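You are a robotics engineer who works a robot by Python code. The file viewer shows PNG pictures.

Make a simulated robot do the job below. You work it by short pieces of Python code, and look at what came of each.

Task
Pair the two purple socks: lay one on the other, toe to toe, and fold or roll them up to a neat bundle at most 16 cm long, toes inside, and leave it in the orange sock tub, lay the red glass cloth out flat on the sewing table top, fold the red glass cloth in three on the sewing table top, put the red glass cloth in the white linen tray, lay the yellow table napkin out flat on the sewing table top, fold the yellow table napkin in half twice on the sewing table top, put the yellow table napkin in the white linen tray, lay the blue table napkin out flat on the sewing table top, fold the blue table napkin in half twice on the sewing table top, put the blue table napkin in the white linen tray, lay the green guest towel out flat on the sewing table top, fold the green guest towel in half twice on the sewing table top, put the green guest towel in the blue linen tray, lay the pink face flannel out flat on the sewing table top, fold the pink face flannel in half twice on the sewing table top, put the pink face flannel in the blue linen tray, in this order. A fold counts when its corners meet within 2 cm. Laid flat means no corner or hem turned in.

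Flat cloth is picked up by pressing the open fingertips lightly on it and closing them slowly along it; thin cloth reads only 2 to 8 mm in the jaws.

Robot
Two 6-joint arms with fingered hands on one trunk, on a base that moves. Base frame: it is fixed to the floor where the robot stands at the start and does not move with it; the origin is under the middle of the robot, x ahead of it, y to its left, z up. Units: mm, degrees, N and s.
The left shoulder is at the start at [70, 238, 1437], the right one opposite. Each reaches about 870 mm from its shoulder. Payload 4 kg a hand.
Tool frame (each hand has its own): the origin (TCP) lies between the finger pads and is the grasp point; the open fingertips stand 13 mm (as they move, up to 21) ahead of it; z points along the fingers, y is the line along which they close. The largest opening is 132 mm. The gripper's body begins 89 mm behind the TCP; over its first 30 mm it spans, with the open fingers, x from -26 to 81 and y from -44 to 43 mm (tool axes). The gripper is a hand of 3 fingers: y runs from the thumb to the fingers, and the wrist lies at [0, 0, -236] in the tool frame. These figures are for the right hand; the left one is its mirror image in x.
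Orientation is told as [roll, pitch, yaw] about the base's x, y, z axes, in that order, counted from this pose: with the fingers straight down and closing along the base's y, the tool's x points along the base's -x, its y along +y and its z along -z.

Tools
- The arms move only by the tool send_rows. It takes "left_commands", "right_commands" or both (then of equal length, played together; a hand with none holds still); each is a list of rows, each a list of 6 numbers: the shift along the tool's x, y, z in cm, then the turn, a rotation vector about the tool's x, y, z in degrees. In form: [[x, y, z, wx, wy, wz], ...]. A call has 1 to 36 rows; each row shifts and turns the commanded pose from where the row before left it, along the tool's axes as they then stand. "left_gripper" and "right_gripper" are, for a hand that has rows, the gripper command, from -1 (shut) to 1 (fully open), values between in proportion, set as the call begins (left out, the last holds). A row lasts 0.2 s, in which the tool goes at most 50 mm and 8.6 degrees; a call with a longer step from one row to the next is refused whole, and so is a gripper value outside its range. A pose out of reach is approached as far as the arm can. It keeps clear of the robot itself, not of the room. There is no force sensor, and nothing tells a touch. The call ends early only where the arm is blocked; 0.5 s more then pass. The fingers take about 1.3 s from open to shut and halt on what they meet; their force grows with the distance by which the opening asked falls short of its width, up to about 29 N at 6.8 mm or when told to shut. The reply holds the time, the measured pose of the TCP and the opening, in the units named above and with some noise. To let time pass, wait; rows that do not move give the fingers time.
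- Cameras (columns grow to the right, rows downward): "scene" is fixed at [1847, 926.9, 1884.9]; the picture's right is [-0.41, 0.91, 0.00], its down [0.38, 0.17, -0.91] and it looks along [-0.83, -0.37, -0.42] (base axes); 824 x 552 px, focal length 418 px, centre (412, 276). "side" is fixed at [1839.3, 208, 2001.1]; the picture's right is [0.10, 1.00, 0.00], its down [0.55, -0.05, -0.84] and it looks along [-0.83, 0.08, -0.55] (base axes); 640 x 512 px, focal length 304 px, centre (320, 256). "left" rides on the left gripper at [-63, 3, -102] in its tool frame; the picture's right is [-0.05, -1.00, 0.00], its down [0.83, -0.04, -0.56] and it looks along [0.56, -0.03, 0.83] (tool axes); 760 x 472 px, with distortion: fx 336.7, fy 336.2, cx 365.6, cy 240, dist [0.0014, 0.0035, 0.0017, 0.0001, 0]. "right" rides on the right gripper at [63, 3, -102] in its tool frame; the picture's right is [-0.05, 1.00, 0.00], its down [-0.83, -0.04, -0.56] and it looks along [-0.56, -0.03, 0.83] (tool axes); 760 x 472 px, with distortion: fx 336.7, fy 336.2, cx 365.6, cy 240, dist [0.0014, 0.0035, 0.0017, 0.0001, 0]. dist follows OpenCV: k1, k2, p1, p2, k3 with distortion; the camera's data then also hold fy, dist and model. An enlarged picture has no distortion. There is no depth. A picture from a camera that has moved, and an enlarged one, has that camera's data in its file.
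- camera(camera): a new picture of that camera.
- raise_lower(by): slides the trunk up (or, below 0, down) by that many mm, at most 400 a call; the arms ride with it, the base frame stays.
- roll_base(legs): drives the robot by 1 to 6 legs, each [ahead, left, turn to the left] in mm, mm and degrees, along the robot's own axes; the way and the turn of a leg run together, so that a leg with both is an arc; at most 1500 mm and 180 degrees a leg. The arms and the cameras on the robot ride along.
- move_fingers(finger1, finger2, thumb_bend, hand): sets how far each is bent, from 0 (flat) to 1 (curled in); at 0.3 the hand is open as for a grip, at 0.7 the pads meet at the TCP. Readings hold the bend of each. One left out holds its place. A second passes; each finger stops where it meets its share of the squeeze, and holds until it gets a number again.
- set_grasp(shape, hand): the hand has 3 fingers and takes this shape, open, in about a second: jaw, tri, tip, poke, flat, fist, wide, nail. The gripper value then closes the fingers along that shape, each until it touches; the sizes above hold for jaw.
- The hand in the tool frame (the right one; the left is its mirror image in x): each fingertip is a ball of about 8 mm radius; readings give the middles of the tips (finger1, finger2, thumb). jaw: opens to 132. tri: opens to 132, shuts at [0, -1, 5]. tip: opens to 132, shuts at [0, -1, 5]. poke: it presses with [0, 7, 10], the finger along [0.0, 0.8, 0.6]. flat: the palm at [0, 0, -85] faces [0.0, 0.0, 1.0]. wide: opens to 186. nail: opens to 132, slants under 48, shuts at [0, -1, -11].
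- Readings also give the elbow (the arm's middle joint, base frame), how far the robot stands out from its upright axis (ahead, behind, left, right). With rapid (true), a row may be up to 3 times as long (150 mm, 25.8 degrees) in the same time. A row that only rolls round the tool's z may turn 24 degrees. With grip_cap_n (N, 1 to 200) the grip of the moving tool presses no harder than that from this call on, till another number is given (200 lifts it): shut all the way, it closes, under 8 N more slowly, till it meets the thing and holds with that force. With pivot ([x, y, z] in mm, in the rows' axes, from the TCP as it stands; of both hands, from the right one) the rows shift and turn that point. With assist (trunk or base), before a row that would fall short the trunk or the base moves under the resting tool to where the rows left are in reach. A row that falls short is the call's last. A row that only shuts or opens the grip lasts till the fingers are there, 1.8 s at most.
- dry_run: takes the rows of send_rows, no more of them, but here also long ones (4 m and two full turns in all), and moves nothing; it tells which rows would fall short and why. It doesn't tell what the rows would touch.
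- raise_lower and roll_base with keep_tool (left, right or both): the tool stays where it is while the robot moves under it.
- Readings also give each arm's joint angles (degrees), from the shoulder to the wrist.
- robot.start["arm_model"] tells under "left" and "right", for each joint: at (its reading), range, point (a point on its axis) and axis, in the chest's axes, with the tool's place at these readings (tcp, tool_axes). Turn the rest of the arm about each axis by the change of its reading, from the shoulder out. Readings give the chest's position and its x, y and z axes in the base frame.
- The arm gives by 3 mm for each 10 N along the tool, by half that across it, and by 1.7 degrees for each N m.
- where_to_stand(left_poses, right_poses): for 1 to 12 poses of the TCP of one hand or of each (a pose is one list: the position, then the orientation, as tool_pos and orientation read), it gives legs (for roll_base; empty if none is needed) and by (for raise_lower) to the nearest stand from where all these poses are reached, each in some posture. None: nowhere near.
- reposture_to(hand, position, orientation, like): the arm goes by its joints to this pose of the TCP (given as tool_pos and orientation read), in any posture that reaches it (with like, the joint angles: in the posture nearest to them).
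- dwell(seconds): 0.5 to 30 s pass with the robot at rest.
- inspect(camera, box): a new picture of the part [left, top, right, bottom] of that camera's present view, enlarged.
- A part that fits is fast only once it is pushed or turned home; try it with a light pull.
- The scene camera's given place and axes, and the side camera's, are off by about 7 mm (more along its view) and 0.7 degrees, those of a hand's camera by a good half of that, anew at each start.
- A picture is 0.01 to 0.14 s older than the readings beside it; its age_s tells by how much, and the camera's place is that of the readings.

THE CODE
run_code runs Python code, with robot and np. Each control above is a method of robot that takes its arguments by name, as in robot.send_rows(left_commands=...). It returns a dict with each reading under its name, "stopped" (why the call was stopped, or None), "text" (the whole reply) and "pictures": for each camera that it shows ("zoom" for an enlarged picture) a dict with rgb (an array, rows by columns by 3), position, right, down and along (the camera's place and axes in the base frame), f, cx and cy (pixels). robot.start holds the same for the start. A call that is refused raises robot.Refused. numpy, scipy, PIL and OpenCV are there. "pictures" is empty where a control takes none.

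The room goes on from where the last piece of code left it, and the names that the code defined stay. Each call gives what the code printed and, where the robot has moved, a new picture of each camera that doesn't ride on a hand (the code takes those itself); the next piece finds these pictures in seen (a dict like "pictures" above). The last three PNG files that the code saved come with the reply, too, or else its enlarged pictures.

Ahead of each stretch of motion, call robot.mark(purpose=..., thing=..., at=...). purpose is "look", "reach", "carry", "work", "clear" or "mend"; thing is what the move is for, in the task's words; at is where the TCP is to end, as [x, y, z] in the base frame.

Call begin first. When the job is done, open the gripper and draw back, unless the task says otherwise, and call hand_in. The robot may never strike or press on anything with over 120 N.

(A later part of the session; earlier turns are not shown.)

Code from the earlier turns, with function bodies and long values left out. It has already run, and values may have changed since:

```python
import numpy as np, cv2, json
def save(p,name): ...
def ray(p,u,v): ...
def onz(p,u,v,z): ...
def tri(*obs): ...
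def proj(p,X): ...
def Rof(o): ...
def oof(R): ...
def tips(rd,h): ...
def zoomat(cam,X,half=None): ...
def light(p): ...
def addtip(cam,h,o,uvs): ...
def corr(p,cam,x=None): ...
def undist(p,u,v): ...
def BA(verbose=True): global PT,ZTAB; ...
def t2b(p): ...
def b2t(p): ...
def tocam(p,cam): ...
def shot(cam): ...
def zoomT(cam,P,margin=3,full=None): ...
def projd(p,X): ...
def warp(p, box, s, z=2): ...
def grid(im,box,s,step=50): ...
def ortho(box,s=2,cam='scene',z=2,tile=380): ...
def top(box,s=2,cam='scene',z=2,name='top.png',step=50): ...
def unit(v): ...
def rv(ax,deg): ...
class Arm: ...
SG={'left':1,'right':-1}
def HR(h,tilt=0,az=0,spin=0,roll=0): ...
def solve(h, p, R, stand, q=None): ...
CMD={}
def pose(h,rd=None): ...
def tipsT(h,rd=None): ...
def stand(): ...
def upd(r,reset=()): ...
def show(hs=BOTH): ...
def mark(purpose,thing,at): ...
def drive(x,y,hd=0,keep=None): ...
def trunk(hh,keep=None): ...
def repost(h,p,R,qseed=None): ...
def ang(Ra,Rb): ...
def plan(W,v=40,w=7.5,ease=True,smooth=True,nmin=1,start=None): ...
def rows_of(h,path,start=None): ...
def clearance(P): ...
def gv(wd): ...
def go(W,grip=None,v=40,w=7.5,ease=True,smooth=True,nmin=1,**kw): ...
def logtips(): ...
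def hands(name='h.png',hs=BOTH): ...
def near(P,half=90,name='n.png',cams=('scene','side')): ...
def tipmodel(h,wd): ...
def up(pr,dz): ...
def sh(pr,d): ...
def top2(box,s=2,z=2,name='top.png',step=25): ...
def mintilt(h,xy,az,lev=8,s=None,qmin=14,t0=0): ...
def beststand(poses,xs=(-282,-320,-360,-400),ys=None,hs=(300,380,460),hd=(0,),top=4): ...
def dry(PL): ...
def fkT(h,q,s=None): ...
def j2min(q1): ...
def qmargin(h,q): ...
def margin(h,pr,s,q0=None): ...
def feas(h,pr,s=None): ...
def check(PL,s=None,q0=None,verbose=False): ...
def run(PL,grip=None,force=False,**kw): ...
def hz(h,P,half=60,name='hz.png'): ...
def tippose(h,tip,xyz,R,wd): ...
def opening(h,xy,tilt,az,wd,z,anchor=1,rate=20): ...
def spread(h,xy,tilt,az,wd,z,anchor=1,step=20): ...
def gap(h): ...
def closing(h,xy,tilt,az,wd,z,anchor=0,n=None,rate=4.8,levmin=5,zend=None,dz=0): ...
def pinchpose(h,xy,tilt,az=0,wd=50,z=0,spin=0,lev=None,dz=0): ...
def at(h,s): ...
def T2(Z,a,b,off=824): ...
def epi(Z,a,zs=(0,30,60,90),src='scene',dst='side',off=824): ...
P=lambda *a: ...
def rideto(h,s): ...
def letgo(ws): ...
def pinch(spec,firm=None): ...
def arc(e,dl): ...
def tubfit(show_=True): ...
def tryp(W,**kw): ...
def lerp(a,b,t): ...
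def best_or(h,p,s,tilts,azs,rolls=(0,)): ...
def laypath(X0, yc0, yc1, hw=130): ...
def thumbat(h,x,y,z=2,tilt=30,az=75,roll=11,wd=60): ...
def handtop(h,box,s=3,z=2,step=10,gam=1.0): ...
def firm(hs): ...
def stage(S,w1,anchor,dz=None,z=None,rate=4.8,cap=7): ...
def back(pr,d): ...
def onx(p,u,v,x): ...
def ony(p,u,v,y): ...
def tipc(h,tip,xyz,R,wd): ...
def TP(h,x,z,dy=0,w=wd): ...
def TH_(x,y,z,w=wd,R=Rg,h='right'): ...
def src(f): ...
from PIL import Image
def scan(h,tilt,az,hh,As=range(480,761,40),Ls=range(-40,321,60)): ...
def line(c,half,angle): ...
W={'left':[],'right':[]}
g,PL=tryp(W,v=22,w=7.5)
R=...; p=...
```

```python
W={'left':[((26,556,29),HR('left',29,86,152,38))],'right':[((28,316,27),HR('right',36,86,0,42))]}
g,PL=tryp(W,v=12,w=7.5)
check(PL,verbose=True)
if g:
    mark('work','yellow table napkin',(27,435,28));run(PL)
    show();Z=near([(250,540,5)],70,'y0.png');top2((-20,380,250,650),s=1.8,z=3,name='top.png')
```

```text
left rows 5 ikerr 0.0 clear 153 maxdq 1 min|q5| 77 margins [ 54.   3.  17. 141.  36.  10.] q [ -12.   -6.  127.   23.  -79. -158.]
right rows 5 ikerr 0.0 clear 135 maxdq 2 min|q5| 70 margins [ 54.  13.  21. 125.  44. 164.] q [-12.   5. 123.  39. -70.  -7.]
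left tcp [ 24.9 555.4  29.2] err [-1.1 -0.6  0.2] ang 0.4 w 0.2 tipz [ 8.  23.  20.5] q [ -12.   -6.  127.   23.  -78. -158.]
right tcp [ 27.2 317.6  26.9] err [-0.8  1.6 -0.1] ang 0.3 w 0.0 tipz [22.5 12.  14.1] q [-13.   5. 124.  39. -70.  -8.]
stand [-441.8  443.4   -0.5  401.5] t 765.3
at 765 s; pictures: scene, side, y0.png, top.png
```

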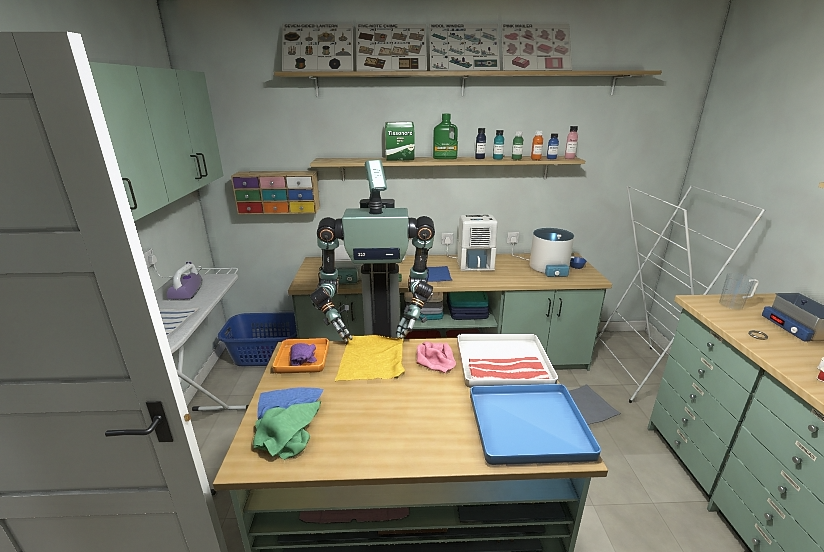

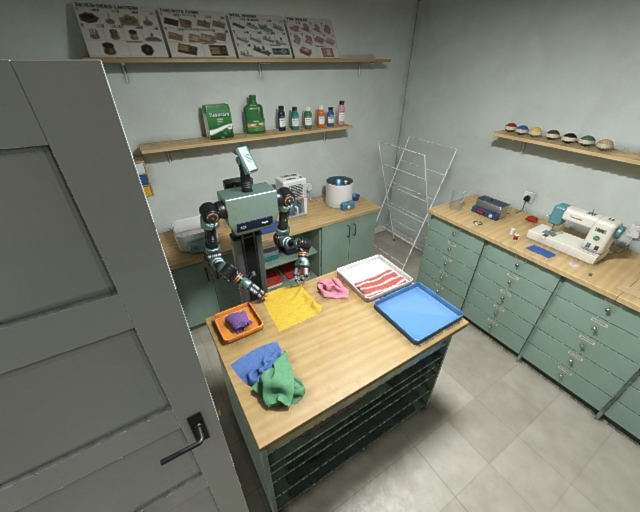

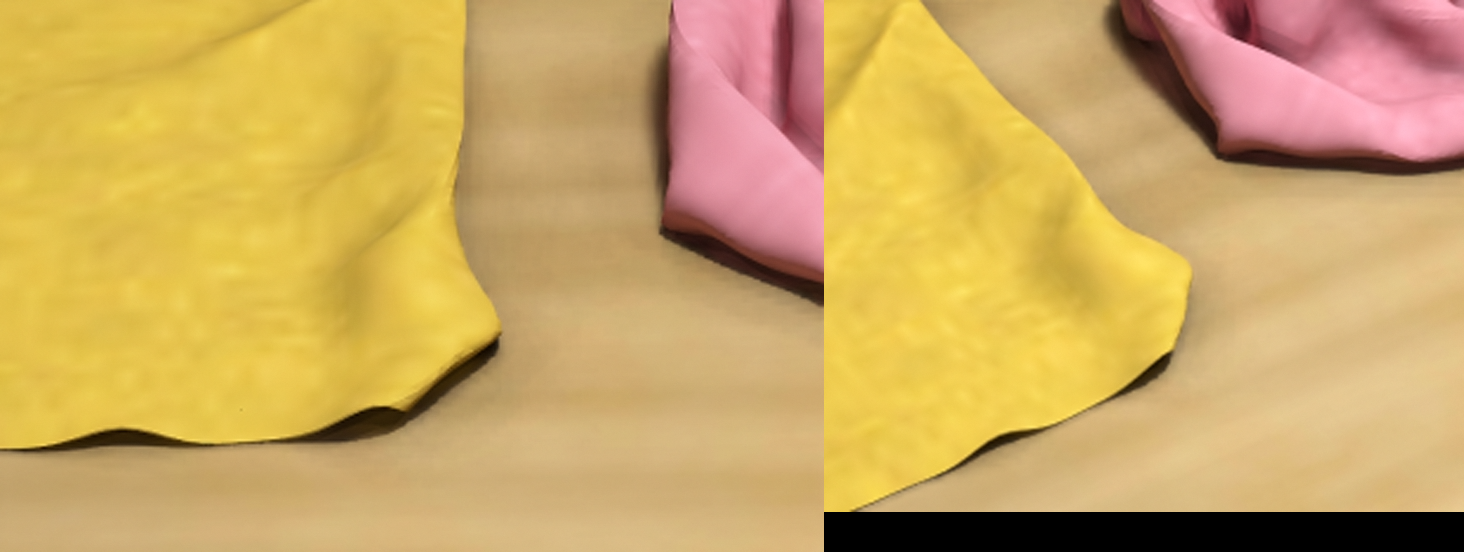

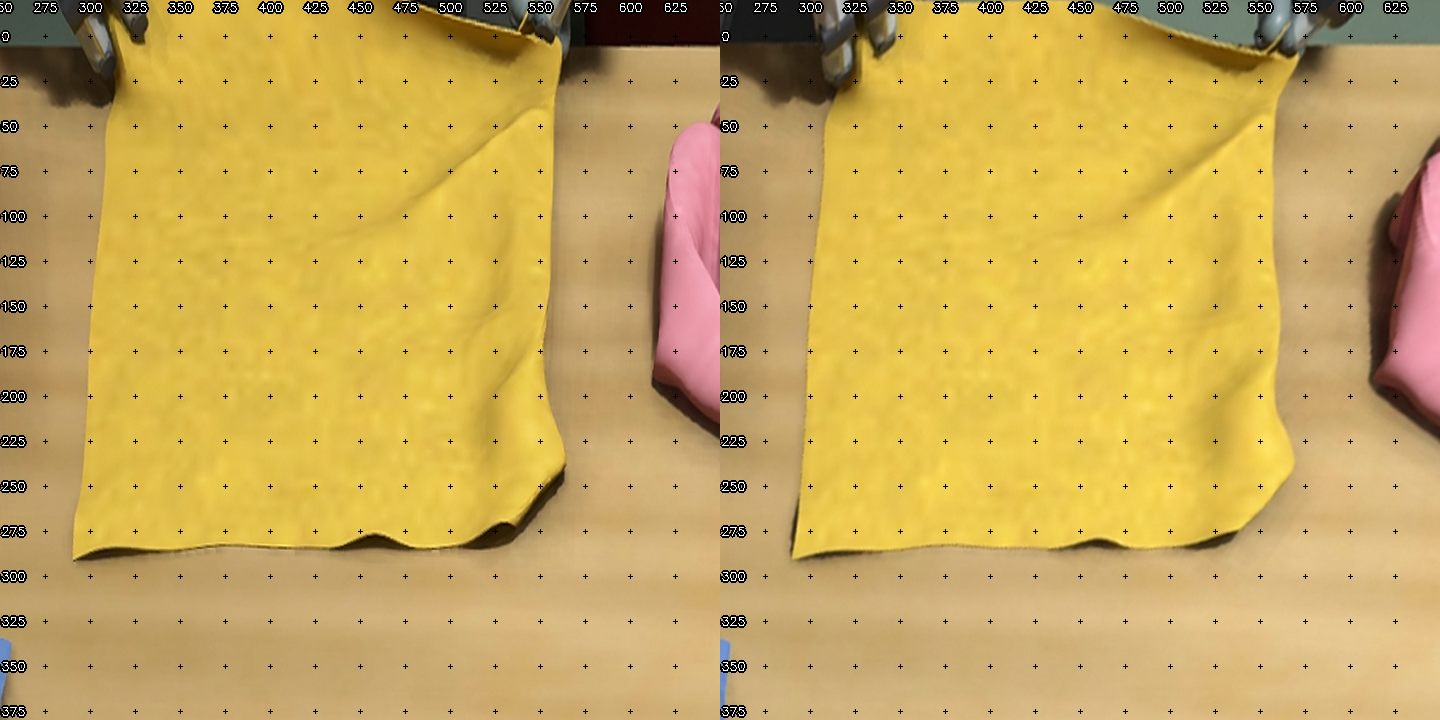

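```python
Z=near([(60,550,10)],60,'y0.png')
r=robot.inspect(camera='left',box=[180,0,560,300])
im=r['pictures']['zoom']['rgb'].astype(float);Image.fromarray((255*(im/255)**0.8).astype('uint8')).save('z.png')
hands(name='h.png')
```

```text
at 765 s; pictures: y0.png, z.png, h.png
```

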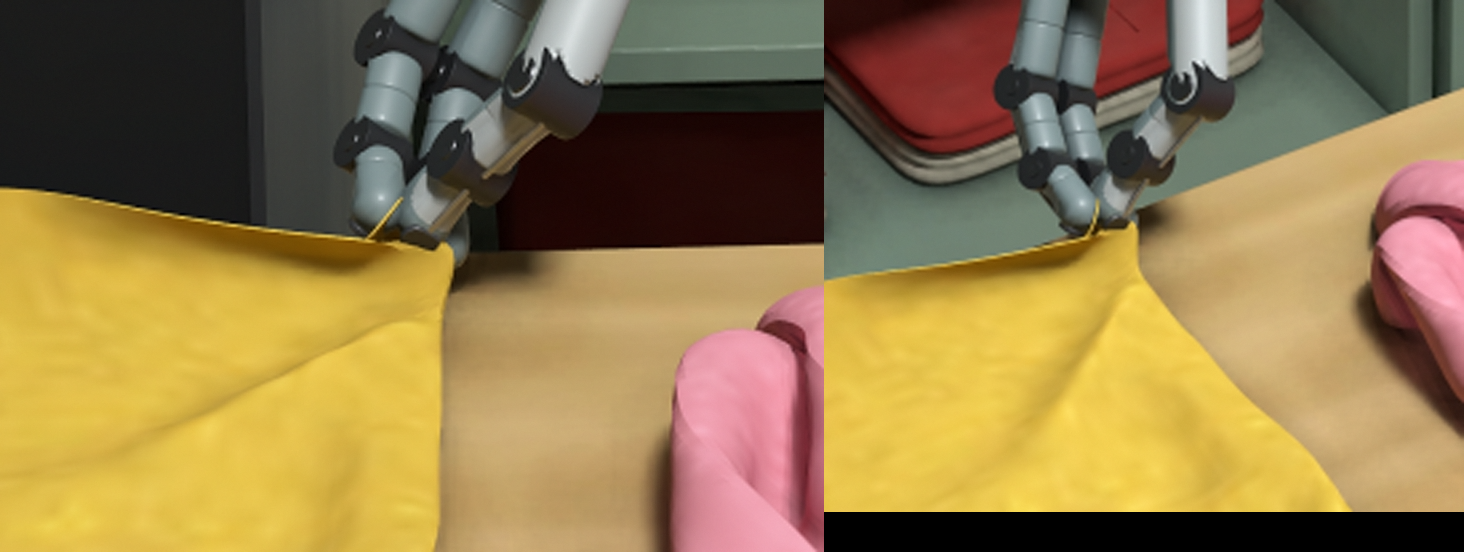

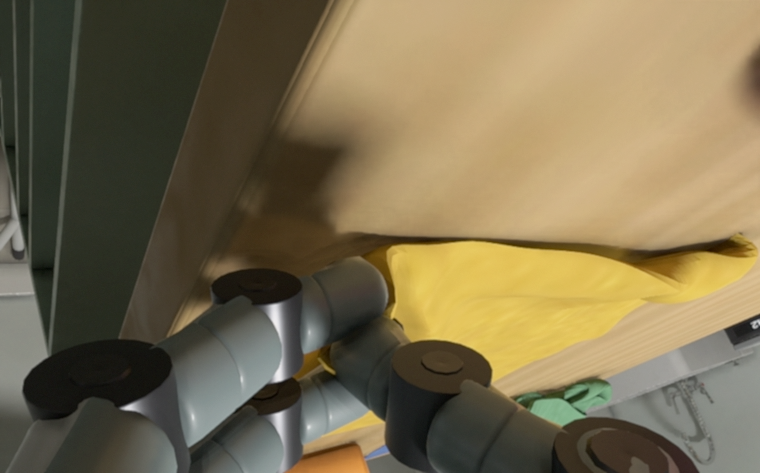

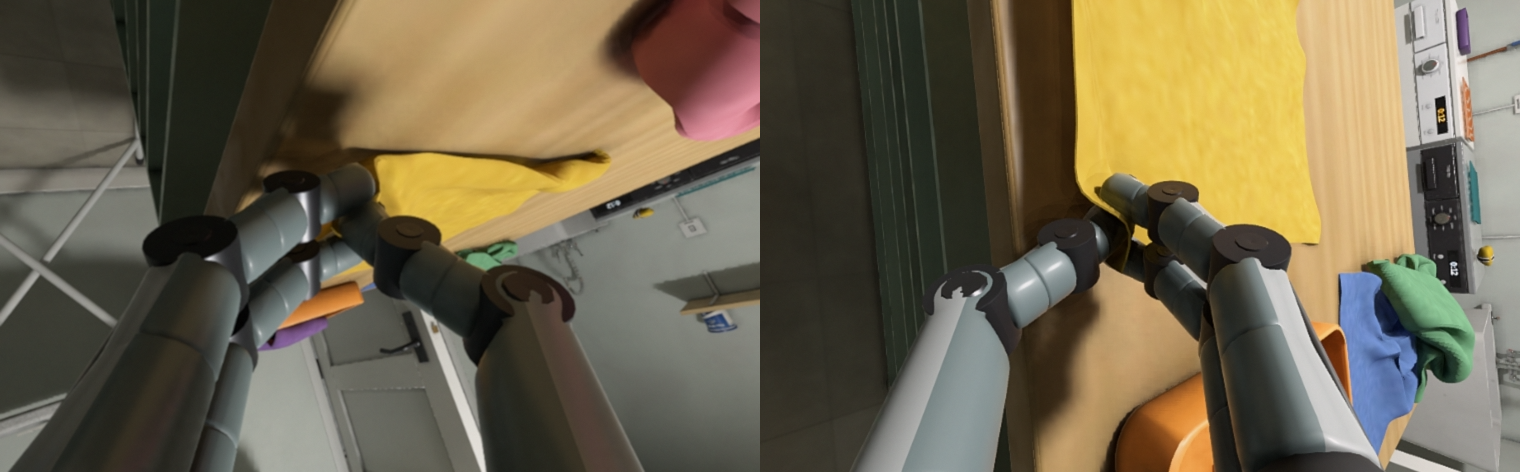

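```python
mark('clear','yellow table napkin',(-10,590,90))
p,R=CMD['left']
L=[(p-R[:,1]*w/2+np.array([0,0,1]),R) for w in (10,22,30,30)]
run({'left':L},grip={'left':30},grip_cap_n=200)
p,R=CMD['left']
g,PL=tryp({'left':[(p+np.array([-22,16,10]),R),(p+np.array([-30,40,50]),HR('left',34,84,140,34))]},v=16)
if g: run(PL)
show(['left']);Z=near([(90,540,10)],100,'y0.png');top2((-20,380,250,650),s=1.8,z=3,name='top.png');hands(name='h.png',hs=('left',))
```

```text
left tcp [  7.  606.7  85.7] err [-1.   3.7  0.2] ang 0.2 w 31.5 tipz [63.2 80.2 78. ] q [  -9.   23.  135.   45.  -79. -122.]
stand [-441.6  443.5   -0.5  401.5] t 768.2
at 768 s; pictures: scene, side, y0.png, top.png, h.png
```

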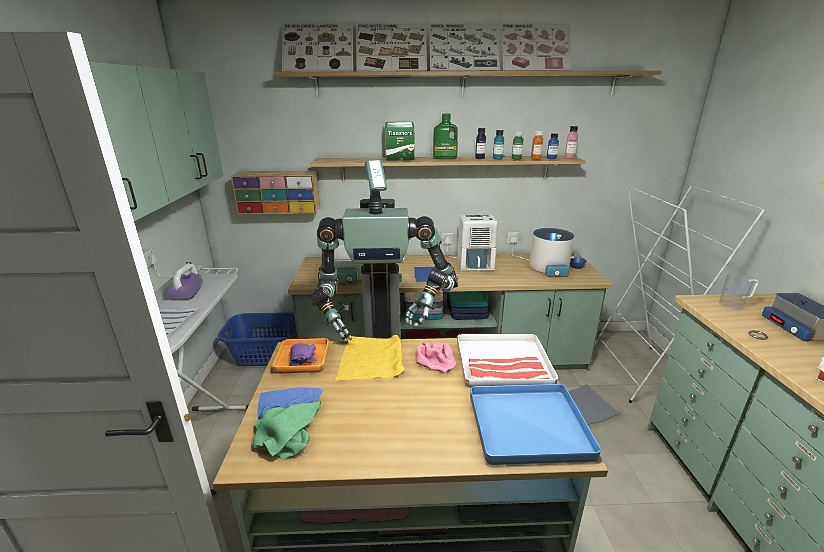

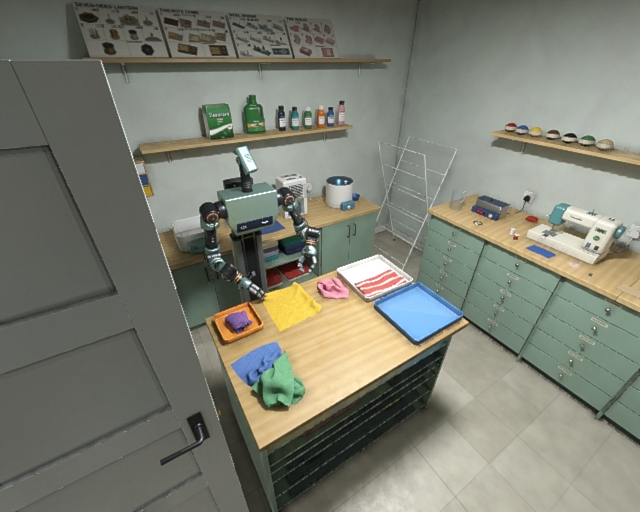

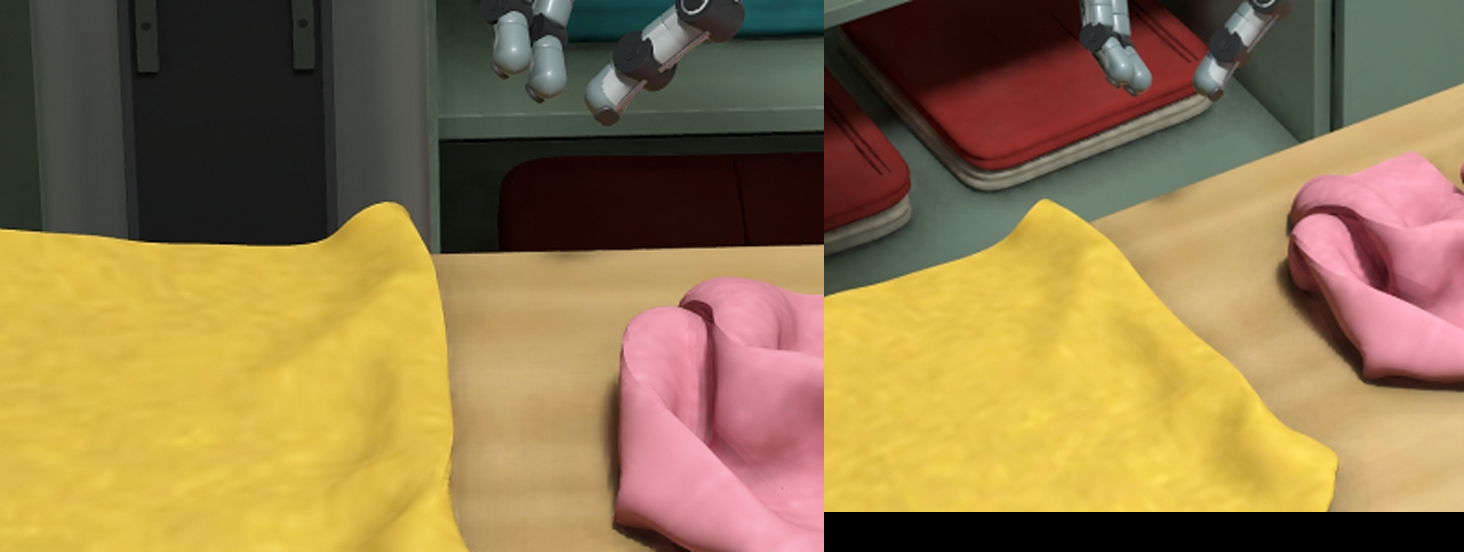

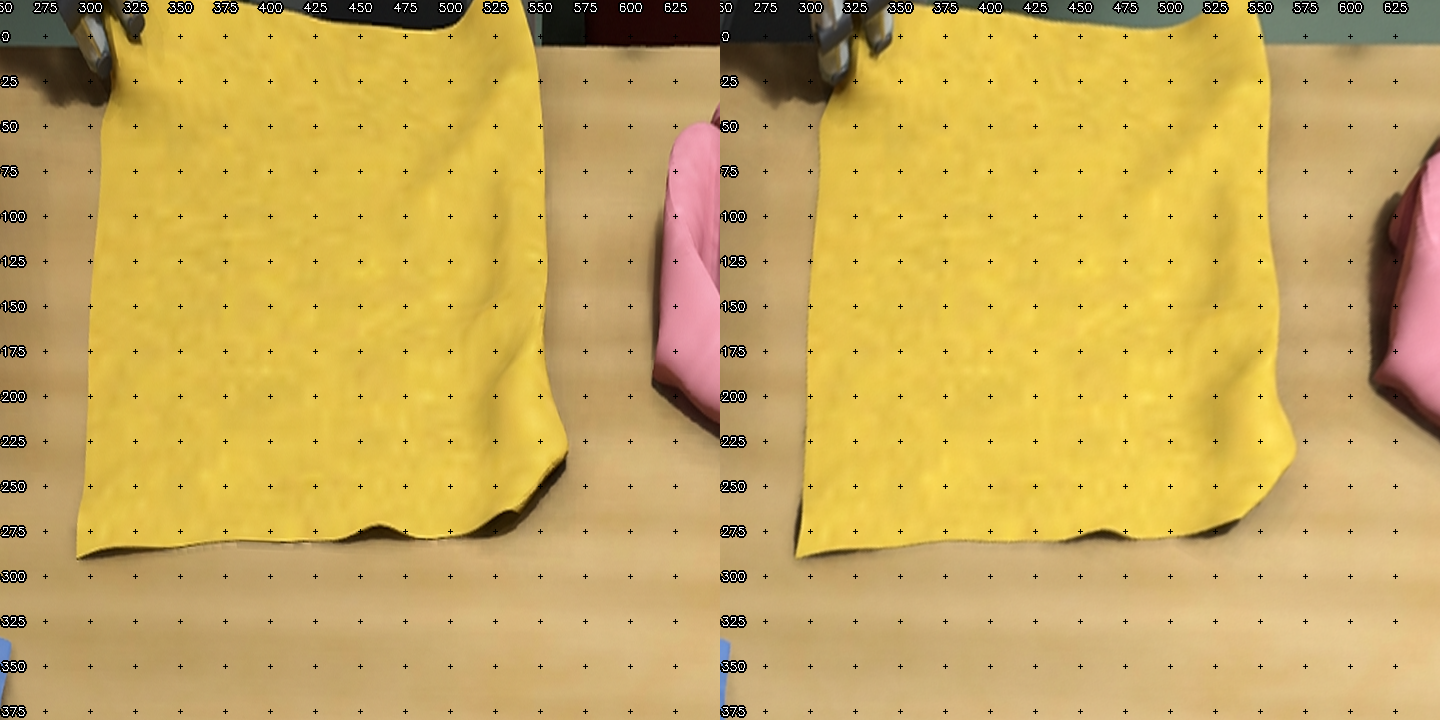

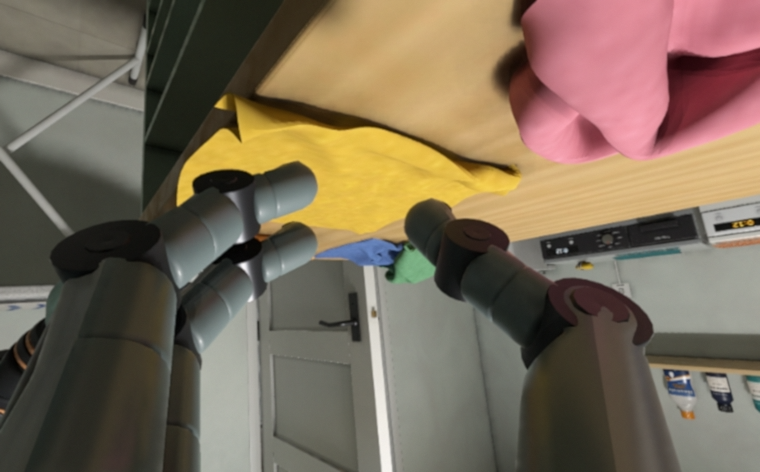

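```python
for bx in (-441,-470,-500):
    s=(bx,443,0,402)
    print(bx,[(t,r,[int(margin('left',tipc('left',2,(x,y,z),HR('left',t,88,0,r),40),s)) for x,y,z in [(-25,440,10),(15,440,35),(20,550,50)]]) for t,r in [(35,74),(35,60),(45,55),(45,70)]])
    print('  far',[int(margin(h,((300,435+SG[h]*120,290),HR(h,t,a,0,5)),s)) for h in ('left',) for t,a in [(42,60),(50,60),(50,45),(55,70)]])
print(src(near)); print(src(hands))
```

```text
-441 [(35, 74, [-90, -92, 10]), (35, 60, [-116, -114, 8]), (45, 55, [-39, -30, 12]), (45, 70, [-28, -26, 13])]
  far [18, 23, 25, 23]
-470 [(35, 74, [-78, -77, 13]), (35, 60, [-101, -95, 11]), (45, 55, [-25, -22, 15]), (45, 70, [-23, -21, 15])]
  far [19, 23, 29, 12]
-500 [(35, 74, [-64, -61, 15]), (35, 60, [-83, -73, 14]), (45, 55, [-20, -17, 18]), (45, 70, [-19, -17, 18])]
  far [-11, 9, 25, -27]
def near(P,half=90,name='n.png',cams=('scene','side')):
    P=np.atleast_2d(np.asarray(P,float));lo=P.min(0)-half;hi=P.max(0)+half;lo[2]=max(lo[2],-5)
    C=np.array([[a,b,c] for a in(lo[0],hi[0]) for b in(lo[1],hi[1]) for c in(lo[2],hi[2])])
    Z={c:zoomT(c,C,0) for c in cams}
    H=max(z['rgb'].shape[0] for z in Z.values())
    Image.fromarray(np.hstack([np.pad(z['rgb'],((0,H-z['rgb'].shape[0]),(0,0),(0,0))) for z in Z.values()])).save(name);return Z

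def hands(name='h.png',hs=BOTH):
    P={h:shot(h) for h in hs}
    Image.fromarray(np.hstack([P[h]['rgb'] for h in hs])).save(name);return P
at 768 s; pictures: none, as the robot has not moved
```

```python
for bx in (-441,-475):
    s=(bx,443,0,402);print(bx)
    for t,r,az in [(50,70,88),(55,70,88),(60,70,88),(65,70,88),(60,50,88),(70,75,88)]:
        R=HR('left',t,az,0,r)
        print((t,r,az),R[:,2].round(2),[int(margin('left',tipc('left',2,(x,y,z),R,40),s)) for x,y,z in [(-25,470,0),(10,470,25),(20,500,50),(20,550,50)]])
```

```text
-441
(50, 70, 88) [ 0.6 -0.7 -0.2] [1, 2, 14, 15]
(55, 70, 88) [ 0.6 -0.8 -0.2] [10, 10, 16, 17]
(60, 70, 88) [ 0.5 -0.8 -0.2] [16, 16, 18, 19]
(65, 70, 88) [ 0.4 -0.9 -0.1] [21, 18, 21, 22]
(60, 50, 88) [ 0.4 -0.8 -0.3] [16, 16, 19, 19]
(70, 75, 88) [ 0.4 -0.9 -0.1] [16, 12, 16, 16]
-475
(50, 70, 88) [ 0.6 -0.7 -0.2] [3, 4, 17, 18]
(55, 70, 88) [ 0.6 -0.8 -0.2] [10, 11, 20, 20]
(60, 70, 88) [ 0.5 -0.8 -0.2] [16, 16, 22, 23]
(65, 70, 88) [ 0.4 -0.9 -0.1] [20, 18, 22, 22]
(60, 50, 88) [ 0.4 -0.8 -0.3] [17, 17, 22, 23]
(70, 75, 88) [ 0.4 -0.9 -0.1] [16, 12, 16, 16]
at 768 s; pictures: none, as the robot has not moved
```

```python
mark('mend','yellow table napkin',(-20,460,20))
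Rl=HR('left',60,88,0,62)
p,R=CMD['left'];pr,Rr=CMD['right']
W={'left':[((-25,590,100),HR('left',45,86,85,42)),((-45,540,75),HR('left',56,88,30,54)),tipc('left',2,(-42,462,8),Rl,42)],
   'right':[(pr+np.array([-3,0,10]),Rr),(pr+np.array([-7,0,22]),HR('right',40,86,0,46)),(pr+np.array([-12,0,33]),HR('right',43,86,0,50))]}
g,PL=tryp(W,v=25,w=8.3)
check(PL,verbose=True)
if g:
    run(PL,grip={'left':42})
    show();print(tipsT('left'));Z=near([(10,470,20)],100,'y0.png');hands(name='h.png')
```

```text
left rows 17 ikerr 0.0 clear 113 maxdq 9 min|q5| 51 margins [42.  7.  8. 88. 37. 54.] q [-21.  -3. 116.  69. -64. -53.]
right rows 17 ikerr 0.0 clear 147 maxdq 2 min|q5| 60 margins [ 50.  15.  18. 111.  44. 159.] q [-16.  14. 126.  53. -60. -13.]
left tcp [-29.1 467.1  36.1] err [0.8 1.1 0.6] ang 0.1 w 42.7 tipz [57.9 47.7  0.4] q [-21.  -3. 116.  70. -64. -53.]
right tcp [ 15.3 315.2  62.6] err [-0.7 -0.8  2.6] ang 0.2 w 0.0 tipz [59.2 48.3 50.1] q [-16.  14. 126.  54. -60. -13.]
stand [-442.1  443.4   -0.5  401.5] t 772.7
[[-22.  456.8  65.9]
 [ -4.1 469.2  55.7]
 [-42.2 463.    8.4]]
at 773 s; pictures: scene, side, y0.png, h.png
```

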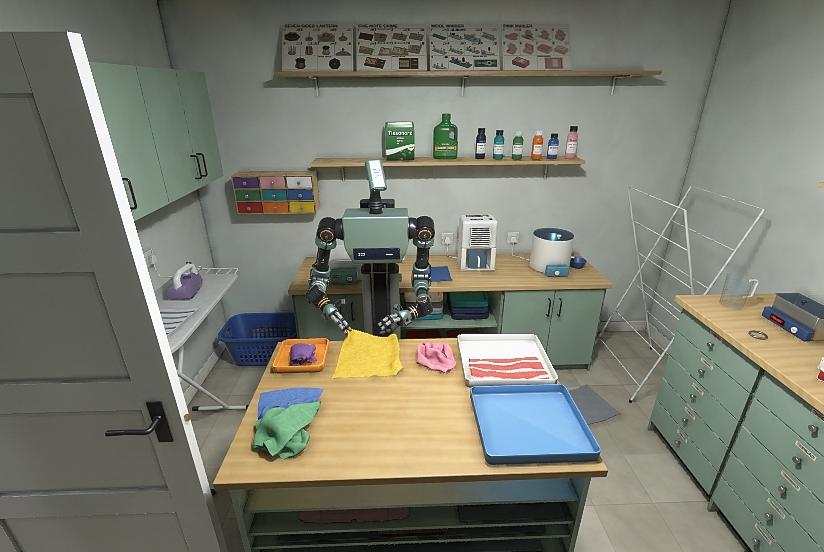

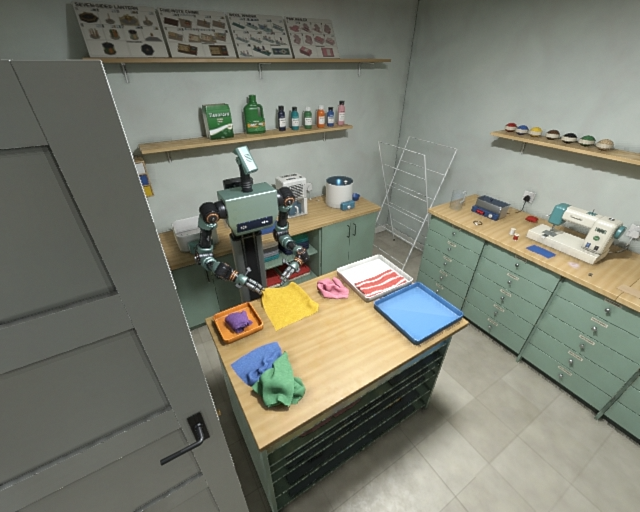

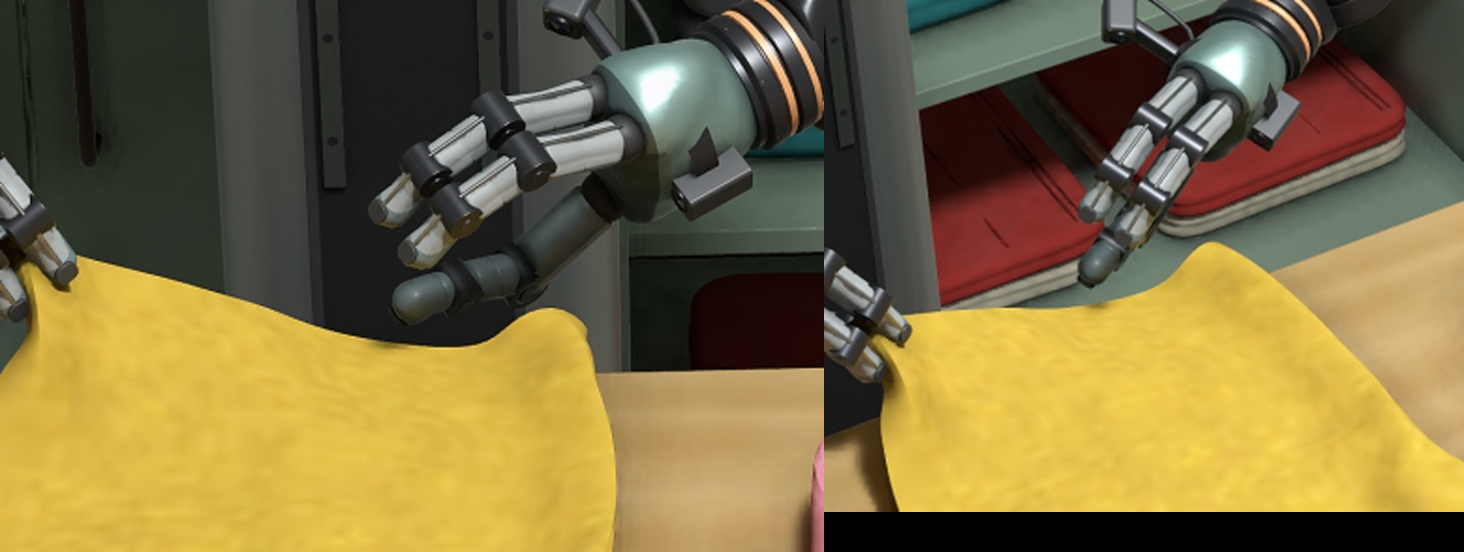

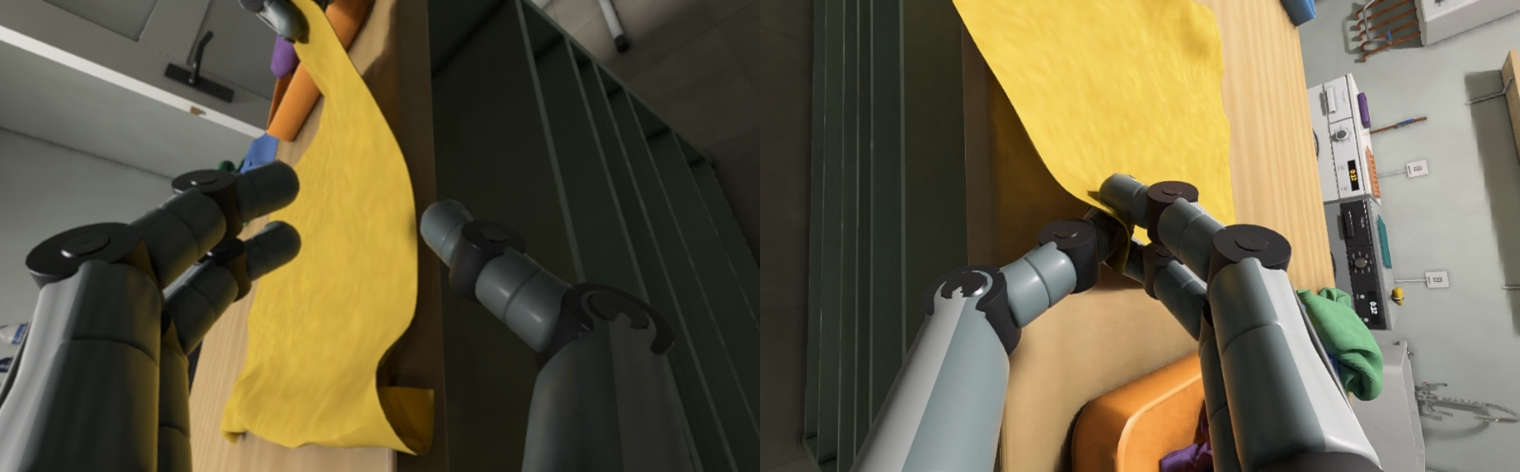

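```python
Pl=shot('left')
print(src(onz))
print('flap corner',onz(Pl,433,390,0),'flap hem',onz(Pl,385,387,2),'fold',onz(Pl,420,455,8))
# hem points: intersect left-cam hem pixels with the scene/side hem curves
Zs=Z['scene'];
hemS=[(78,256),(150,273),(230,295),(320,325),(400,343),(470,346),(510,322),(550,308),(580,320)]
hemL=np.array([(322,20),(350,62),(385,120),(405,165),(415,215),(417,270),(412,320),(390,345),(378,372),(380,405),(398,435),(420,455)],float)
tt=np.linspace(0,len(hemL)-1,200);HL=np.stack([np.interp(tt,range(len(hemL)),hemL[:,j]) for j in range(2)],1)
for u,v in hemS:
    best=min((tri((Zs,u,v),(Pl,a,b)) for a,b in HL),key=lambda r:r[1][0])
    print((u,v),best)
```

```text
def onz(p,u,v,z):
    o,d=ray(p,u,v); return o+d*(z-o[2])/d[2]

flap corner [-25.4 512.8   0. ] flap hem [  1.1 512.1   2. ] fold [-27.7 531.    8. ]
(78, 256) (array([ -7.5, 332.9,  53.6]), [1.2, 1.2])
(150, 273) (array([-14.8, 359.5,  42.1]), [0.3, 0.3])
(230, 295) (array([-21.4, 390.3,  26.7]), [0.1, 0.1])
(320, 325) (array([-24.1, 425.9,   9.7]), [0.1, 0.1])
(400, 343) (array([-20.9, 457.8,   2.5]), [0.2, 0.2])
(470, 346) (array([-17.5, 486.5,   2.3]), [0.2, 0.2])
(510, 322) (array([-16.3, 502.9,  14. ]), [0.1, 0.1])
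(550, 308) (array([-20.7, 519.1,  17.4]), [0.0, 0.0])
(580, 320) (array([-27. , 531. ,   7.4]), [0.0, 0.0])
at 773 s; pictures: none, as the robot has not moved
```

```python
pts=[(-42,440,-9),(-15,424,-9),(-13,420,10),(-2,424,27),(7,440,43),(9,480,54),(7,508,58)]
g,PL=tryp({'left':[tipc('left',2,q,Rl,42) for q in pts]},v=14)
check(PL,verbose=True)
if g:
    run(PL)
    show(['left']);print(tipsT('left'));Z=near([(20,500,30)],100,'y0.png');hands(name='h.png',hs=('left',))
```

```text
left rows 16 ikerr 0.0 clear 82 maxdq 4 min|q5| 62 margins [ 45.  -4.  28.  88.  46. 115.] q [-11.  10. 116.  76. -62. -40.]
left hand would fall short: row 4, 5, 6, 7 (row 4: the arm would meet the robot's body; short by 4.0 mm and 0.0 degrees; another posture of the arm reaches the last pose; with assist the robot looks for a place from which the rows are in reach)
left fingertips
left rows 16 ikerr 0.0 clear 82 maxdq 4 min|q5| 62 margins [ 45.  -4.  28.  88.  46. 115.] q [-11.  10. 116.  76. -62. -40.]
at 773 s; pictures: scene, side
```

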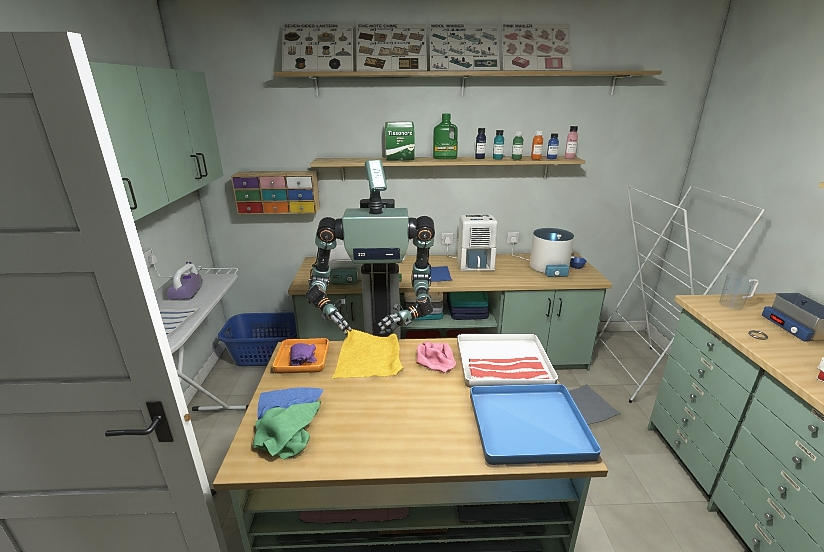

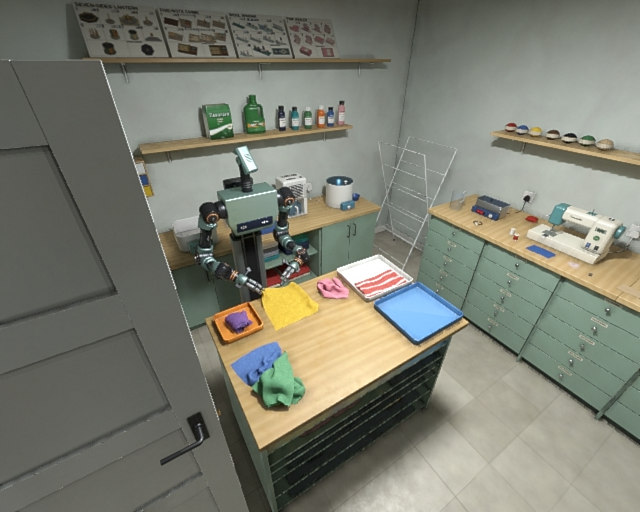

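```python
Rl=HR('left',64,88,0,62)
pts=[(-40,450,-11),(-14,442,-12),(-12,441,8),(-3,441,23),(7,452,40),(9,482,53),(7,508,58)]
g,PL=tryp({'left':[tipc('left',2,q,Rl,42) for q in pts]},v=14)
check(PL,verbose=True)
if g:
    run(PL)
    show(['left']);print(tipsT('left'));Z=near([(20,500,30)],100,'y0.png');hands(name='h.png',hs=('left',))
```

```text
left rows 14 ikerr 0.0 clear 67 maxdq 4 min|q5| 64 margins [ 46.   4.  30.  83.  46. 114.] q [ -9.  11. 113.  81. -64. -43.]
left tcp [ 20.2 514.1  85.3] err [ 0.8  2.  -0. ] ang 0.4 w 42.7 tipz [107.4  96.7  49.8] q [-10.  12. 114.  81. -64. -42.]
stand [-441.8  443.6   -0.5  401.5] t 776.0
[[ 26.8 504.6 115.4]
 [ 45.3 515.6 104.7]
 [  6.7 509.8  57.8]]
at 776 s; pictures: scene, side, y0.png, h.png
```

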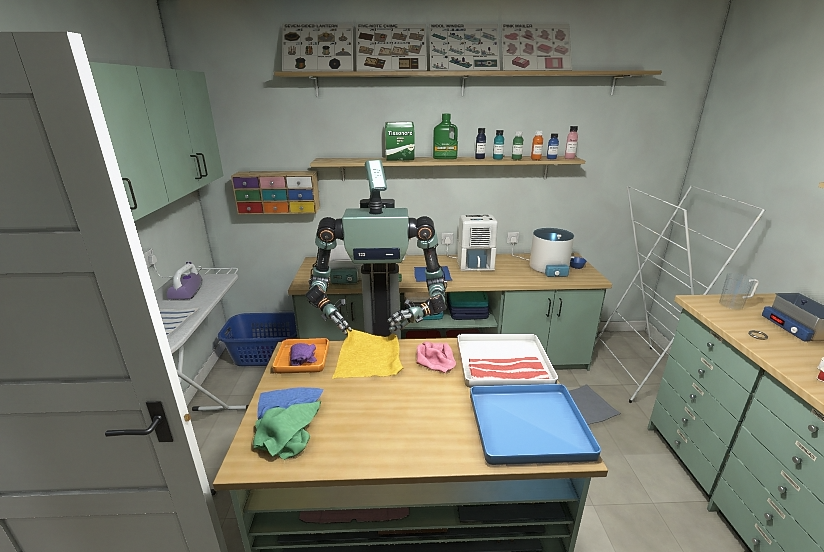

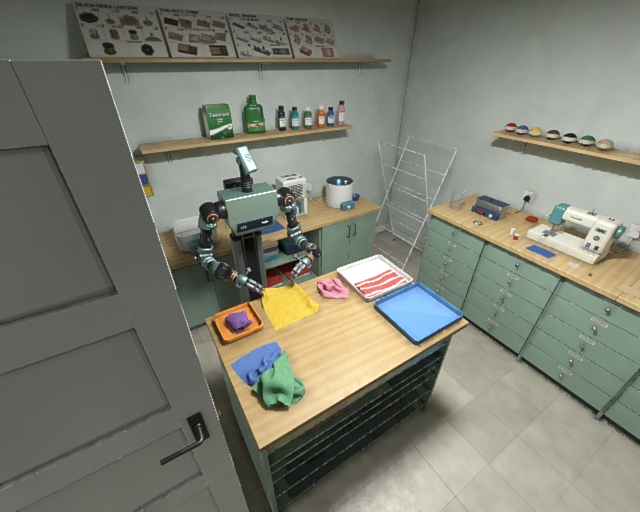

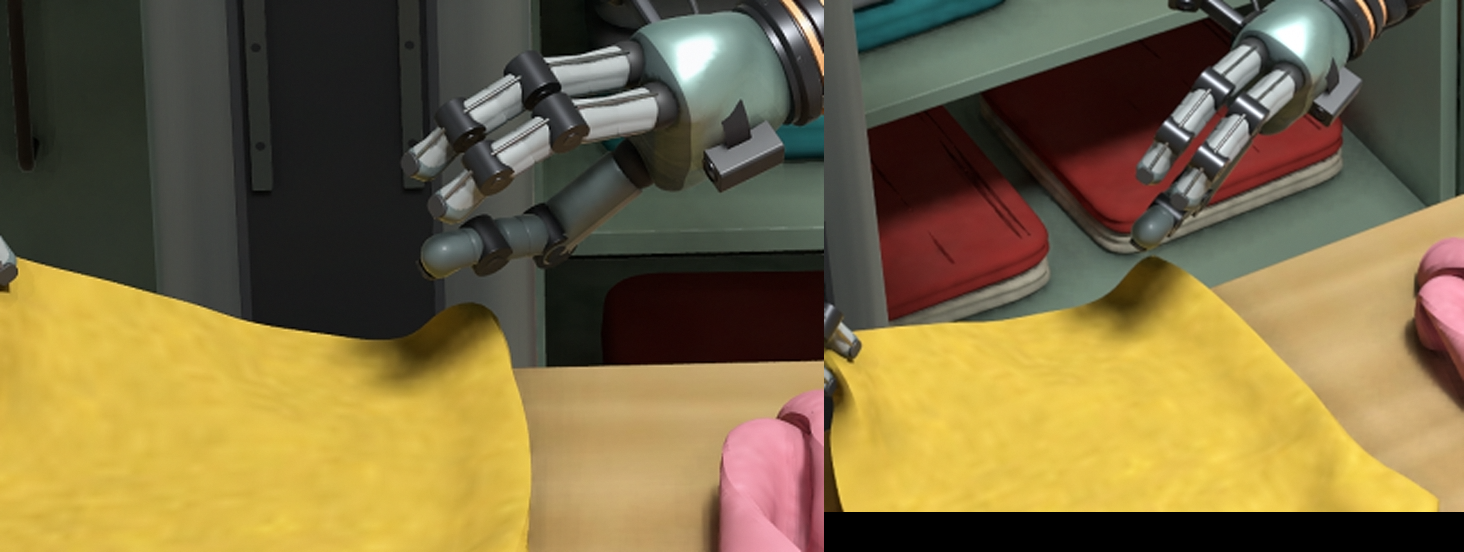

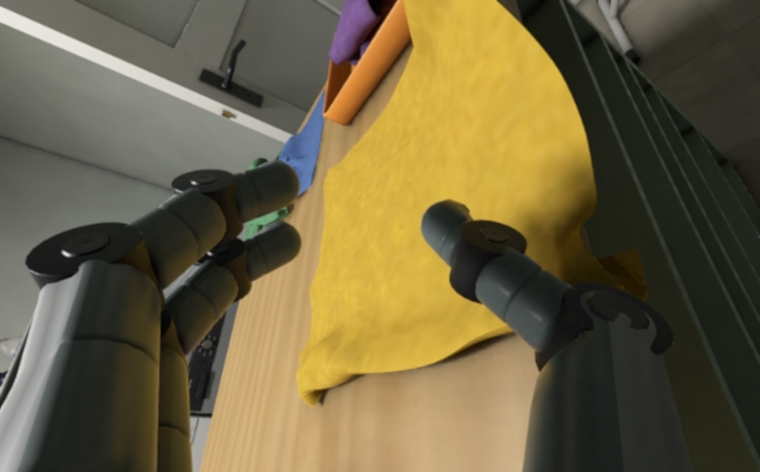

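```python
for bx in (-441,-480,-520):
    s=(bx,443,0,402);print(bx)
    for t,az,sp in [(60,20,45),(60,30,45),(55,35,40),(60,40,45),(65,35,35),(50,30,45)]:
        R=HR('left',t,az,sp,0);lk=(R[:,2]+R[:,1])/2**.5
        print((t,az,sp),'link',lk.round(2),'y',R[:,1].round(2),[int(margin('left',tipc('left',2,(x,y,z),R,24),s)) for x,y,z in [(-50,512,10),(-2,516,10)]])
```

```text
-441
(60, 20, 45) link [1.  0.2 0.1] y [0.6 0.5 0.6] [-101, -73]
(60, 30, 45) link [1.  0.  0.1] y [0.7 0.4 0.6] [-37, -19]
(55, 35, 40) link [ 1. -0. -0.] y [0.7 0.4 0.5] [-24, -12]
(60, 40, 45) link [ 1.  -0.2  0.1] y [0.7 0.3 0.6] [-4, 2]
(65, 35, 35) link [1.  0.  0.1] y [0.7 0.5 0.5] [-6, 0]
(50, 30, 45) link [ 1.   0.  -0.1] y [0.8 0.4 0.5] [-82, -43]
-480
(60, 20, 45) link [1.  0.2 0.1] y [0.6 0.5 0.6] [-84, -53]
(60, 30, 45) link [1.  0.  0.1] y [0.7 0.4 0.6] [-24, -13]
(55, 35, 40) link [ 1. -0. -0.] y [0.7 0.4 0.5] [-17, -7]
(60, 40, 45) link [ 1.  -0.2  0.1] y [0.7 0.3 0.6] [0, 5]
(65, 35, 35) link [1.  0.  0.1] y [0.7 0.5 0.5] [-3, 2]
(50, 30, 45) link [ 1.   0.  -0.1] y [0.8 0.4 0.5] [-58, -23]
-520
(60, 20, 45) link [1.  0.2 0.1] y [0.6 0.5 0.6] [-64, -30]
(60, 30, 45) link [1.  0.  0.1] y [0.7 0.4 0.6] [-17, -8]
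(55, 35, 40) link [ 1. -0. -0.] y [0.7 0.4 0.5] [-11, -3]
(60, 40, 45) link [ 1.  -0.2  0.1] y [0.7 0.3 0.6] [2, 7]
(65, 35, 35) link [1.  0.  0.1] y [0.7 0.5 0.5] [0, 5]
(50, 30, 45) link [ 1.   0.  -0.1] y [0.8 0.4 0.5] [-30, -16]
at 776 s; pictures: none, as the robot has not moved
```

```python
s=stand()
for t,az,sp in [(62,45,40),(66,45,35),(70,42,30),(66,48,40),(70,45,25),(65,50,30)]:
    R=HR('left',t,az,sp,0);lk=(R[:,2]+R[:,1])/2**.5
    p,_=tipc('left',2,(-2,516,10),R,24)
    print((t,az,sp),'link',lk.round(2),'y',R[:,1].round(2),[int(margin('left',tipc('left',2,(x,y,z),R,24),s)) for x,y,z in [(-50,516,10),(-2,516,10)]],(p+tipmodel('left',24)@R.T).round().tolist())
Z=near([(0,515,10)],50,'y0.png')
```

```text
(62, 45, 40) link [ 1.  -0.2  0.1] y [0.8 0.3 0.6] [8, 12] [[27.0, 520.0, 41.0], [32.0, 537.0, 25.0], [-2.0, 516.0, 10.0]]
(66, 45, 35) link [ 1.  -0.2  0.1] y [0.7 0.4 0.5] [10, 13] [[27.0, 525.0, 40.0], [31.0, 540.0, 22.0], [-2.0, 516.0, 10.0]]
(70, 42, 30) link [ 1.  -0.1  0.1] y [0.7 0.5 0.5] [11, 14] [[26.0, 530.0, 39.0], [29.0, 544.0, 19.0], [-2.0, 516.0, 10.0]]
(66, 48, 40) link [ 1.  -0.2  0.1] y [0.7 0.3 0.6] [10, 14] [[26.0, 520.0, 42.0], [32.0, 536.0, 25.0], [-2.0, 516.0, 10.0]]
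(70, 45, 25) link [ 1.  -0.1  0. ] y [0.7 0.5 0.4] [11, 15] [[28.0, 531.0, 36.0], [30.0, 544.0, 16.0], [-2.0, 516.0, 10.0]]
(65, 50, 30) link [ 1.  -0.2  0. ] y [0.8 0.4 0.5] [11, 15] [[30.0, 524.0, 38.0], [33.0, 539.0, 19.0], [-2.0, 516.0, 10.0]]
at 776 s; pictures: y0.png
```

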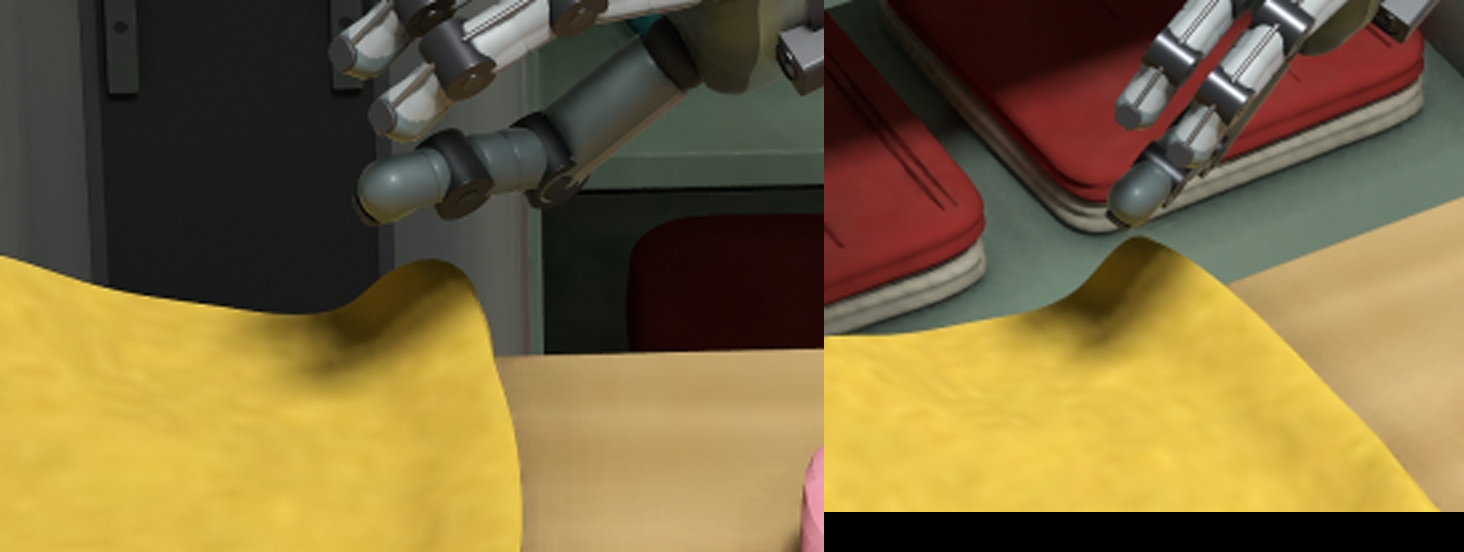

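```python
Rl=HR('left',66,45,40,0)
g,PL=tryp({'left':[tipc('left',2,(-40,513,48),HR('left',65,62,22,25),38),tipc('left',2,(-50,517,10),Rl,34)]},v=16)
if g:
    run(PL,grip={'left':34})
    show(['left']);print(tipsT('left'));Z=near([(0,515,10)],50,'y0.png')
    r=robot.inspect(camera='left',box=[230,100,550,300])
    im=r['pictures']['zoom']['rgb'].astype(float);Image.fromarray((255*(im/255)**0.7).astype('uint8')).save('z.png')
```

```text
left tcp [-35.2 529.5  26.8] err [-1.4  0.6 -0.1] ang 0.2 w 33.8 tipz [40.5 23.   2.1] q [-30.   1. 128.  53. -53.  -8.]
stand [-442.4  443.2   -0.5  401.5] t 778.1
[[-16.3 527.   48.5]
 [-10.9 543.2  31. ]
 [-52.1 517.4  10.1]]
at 778 s; pictures: scene, side, y0.png, z.png
```

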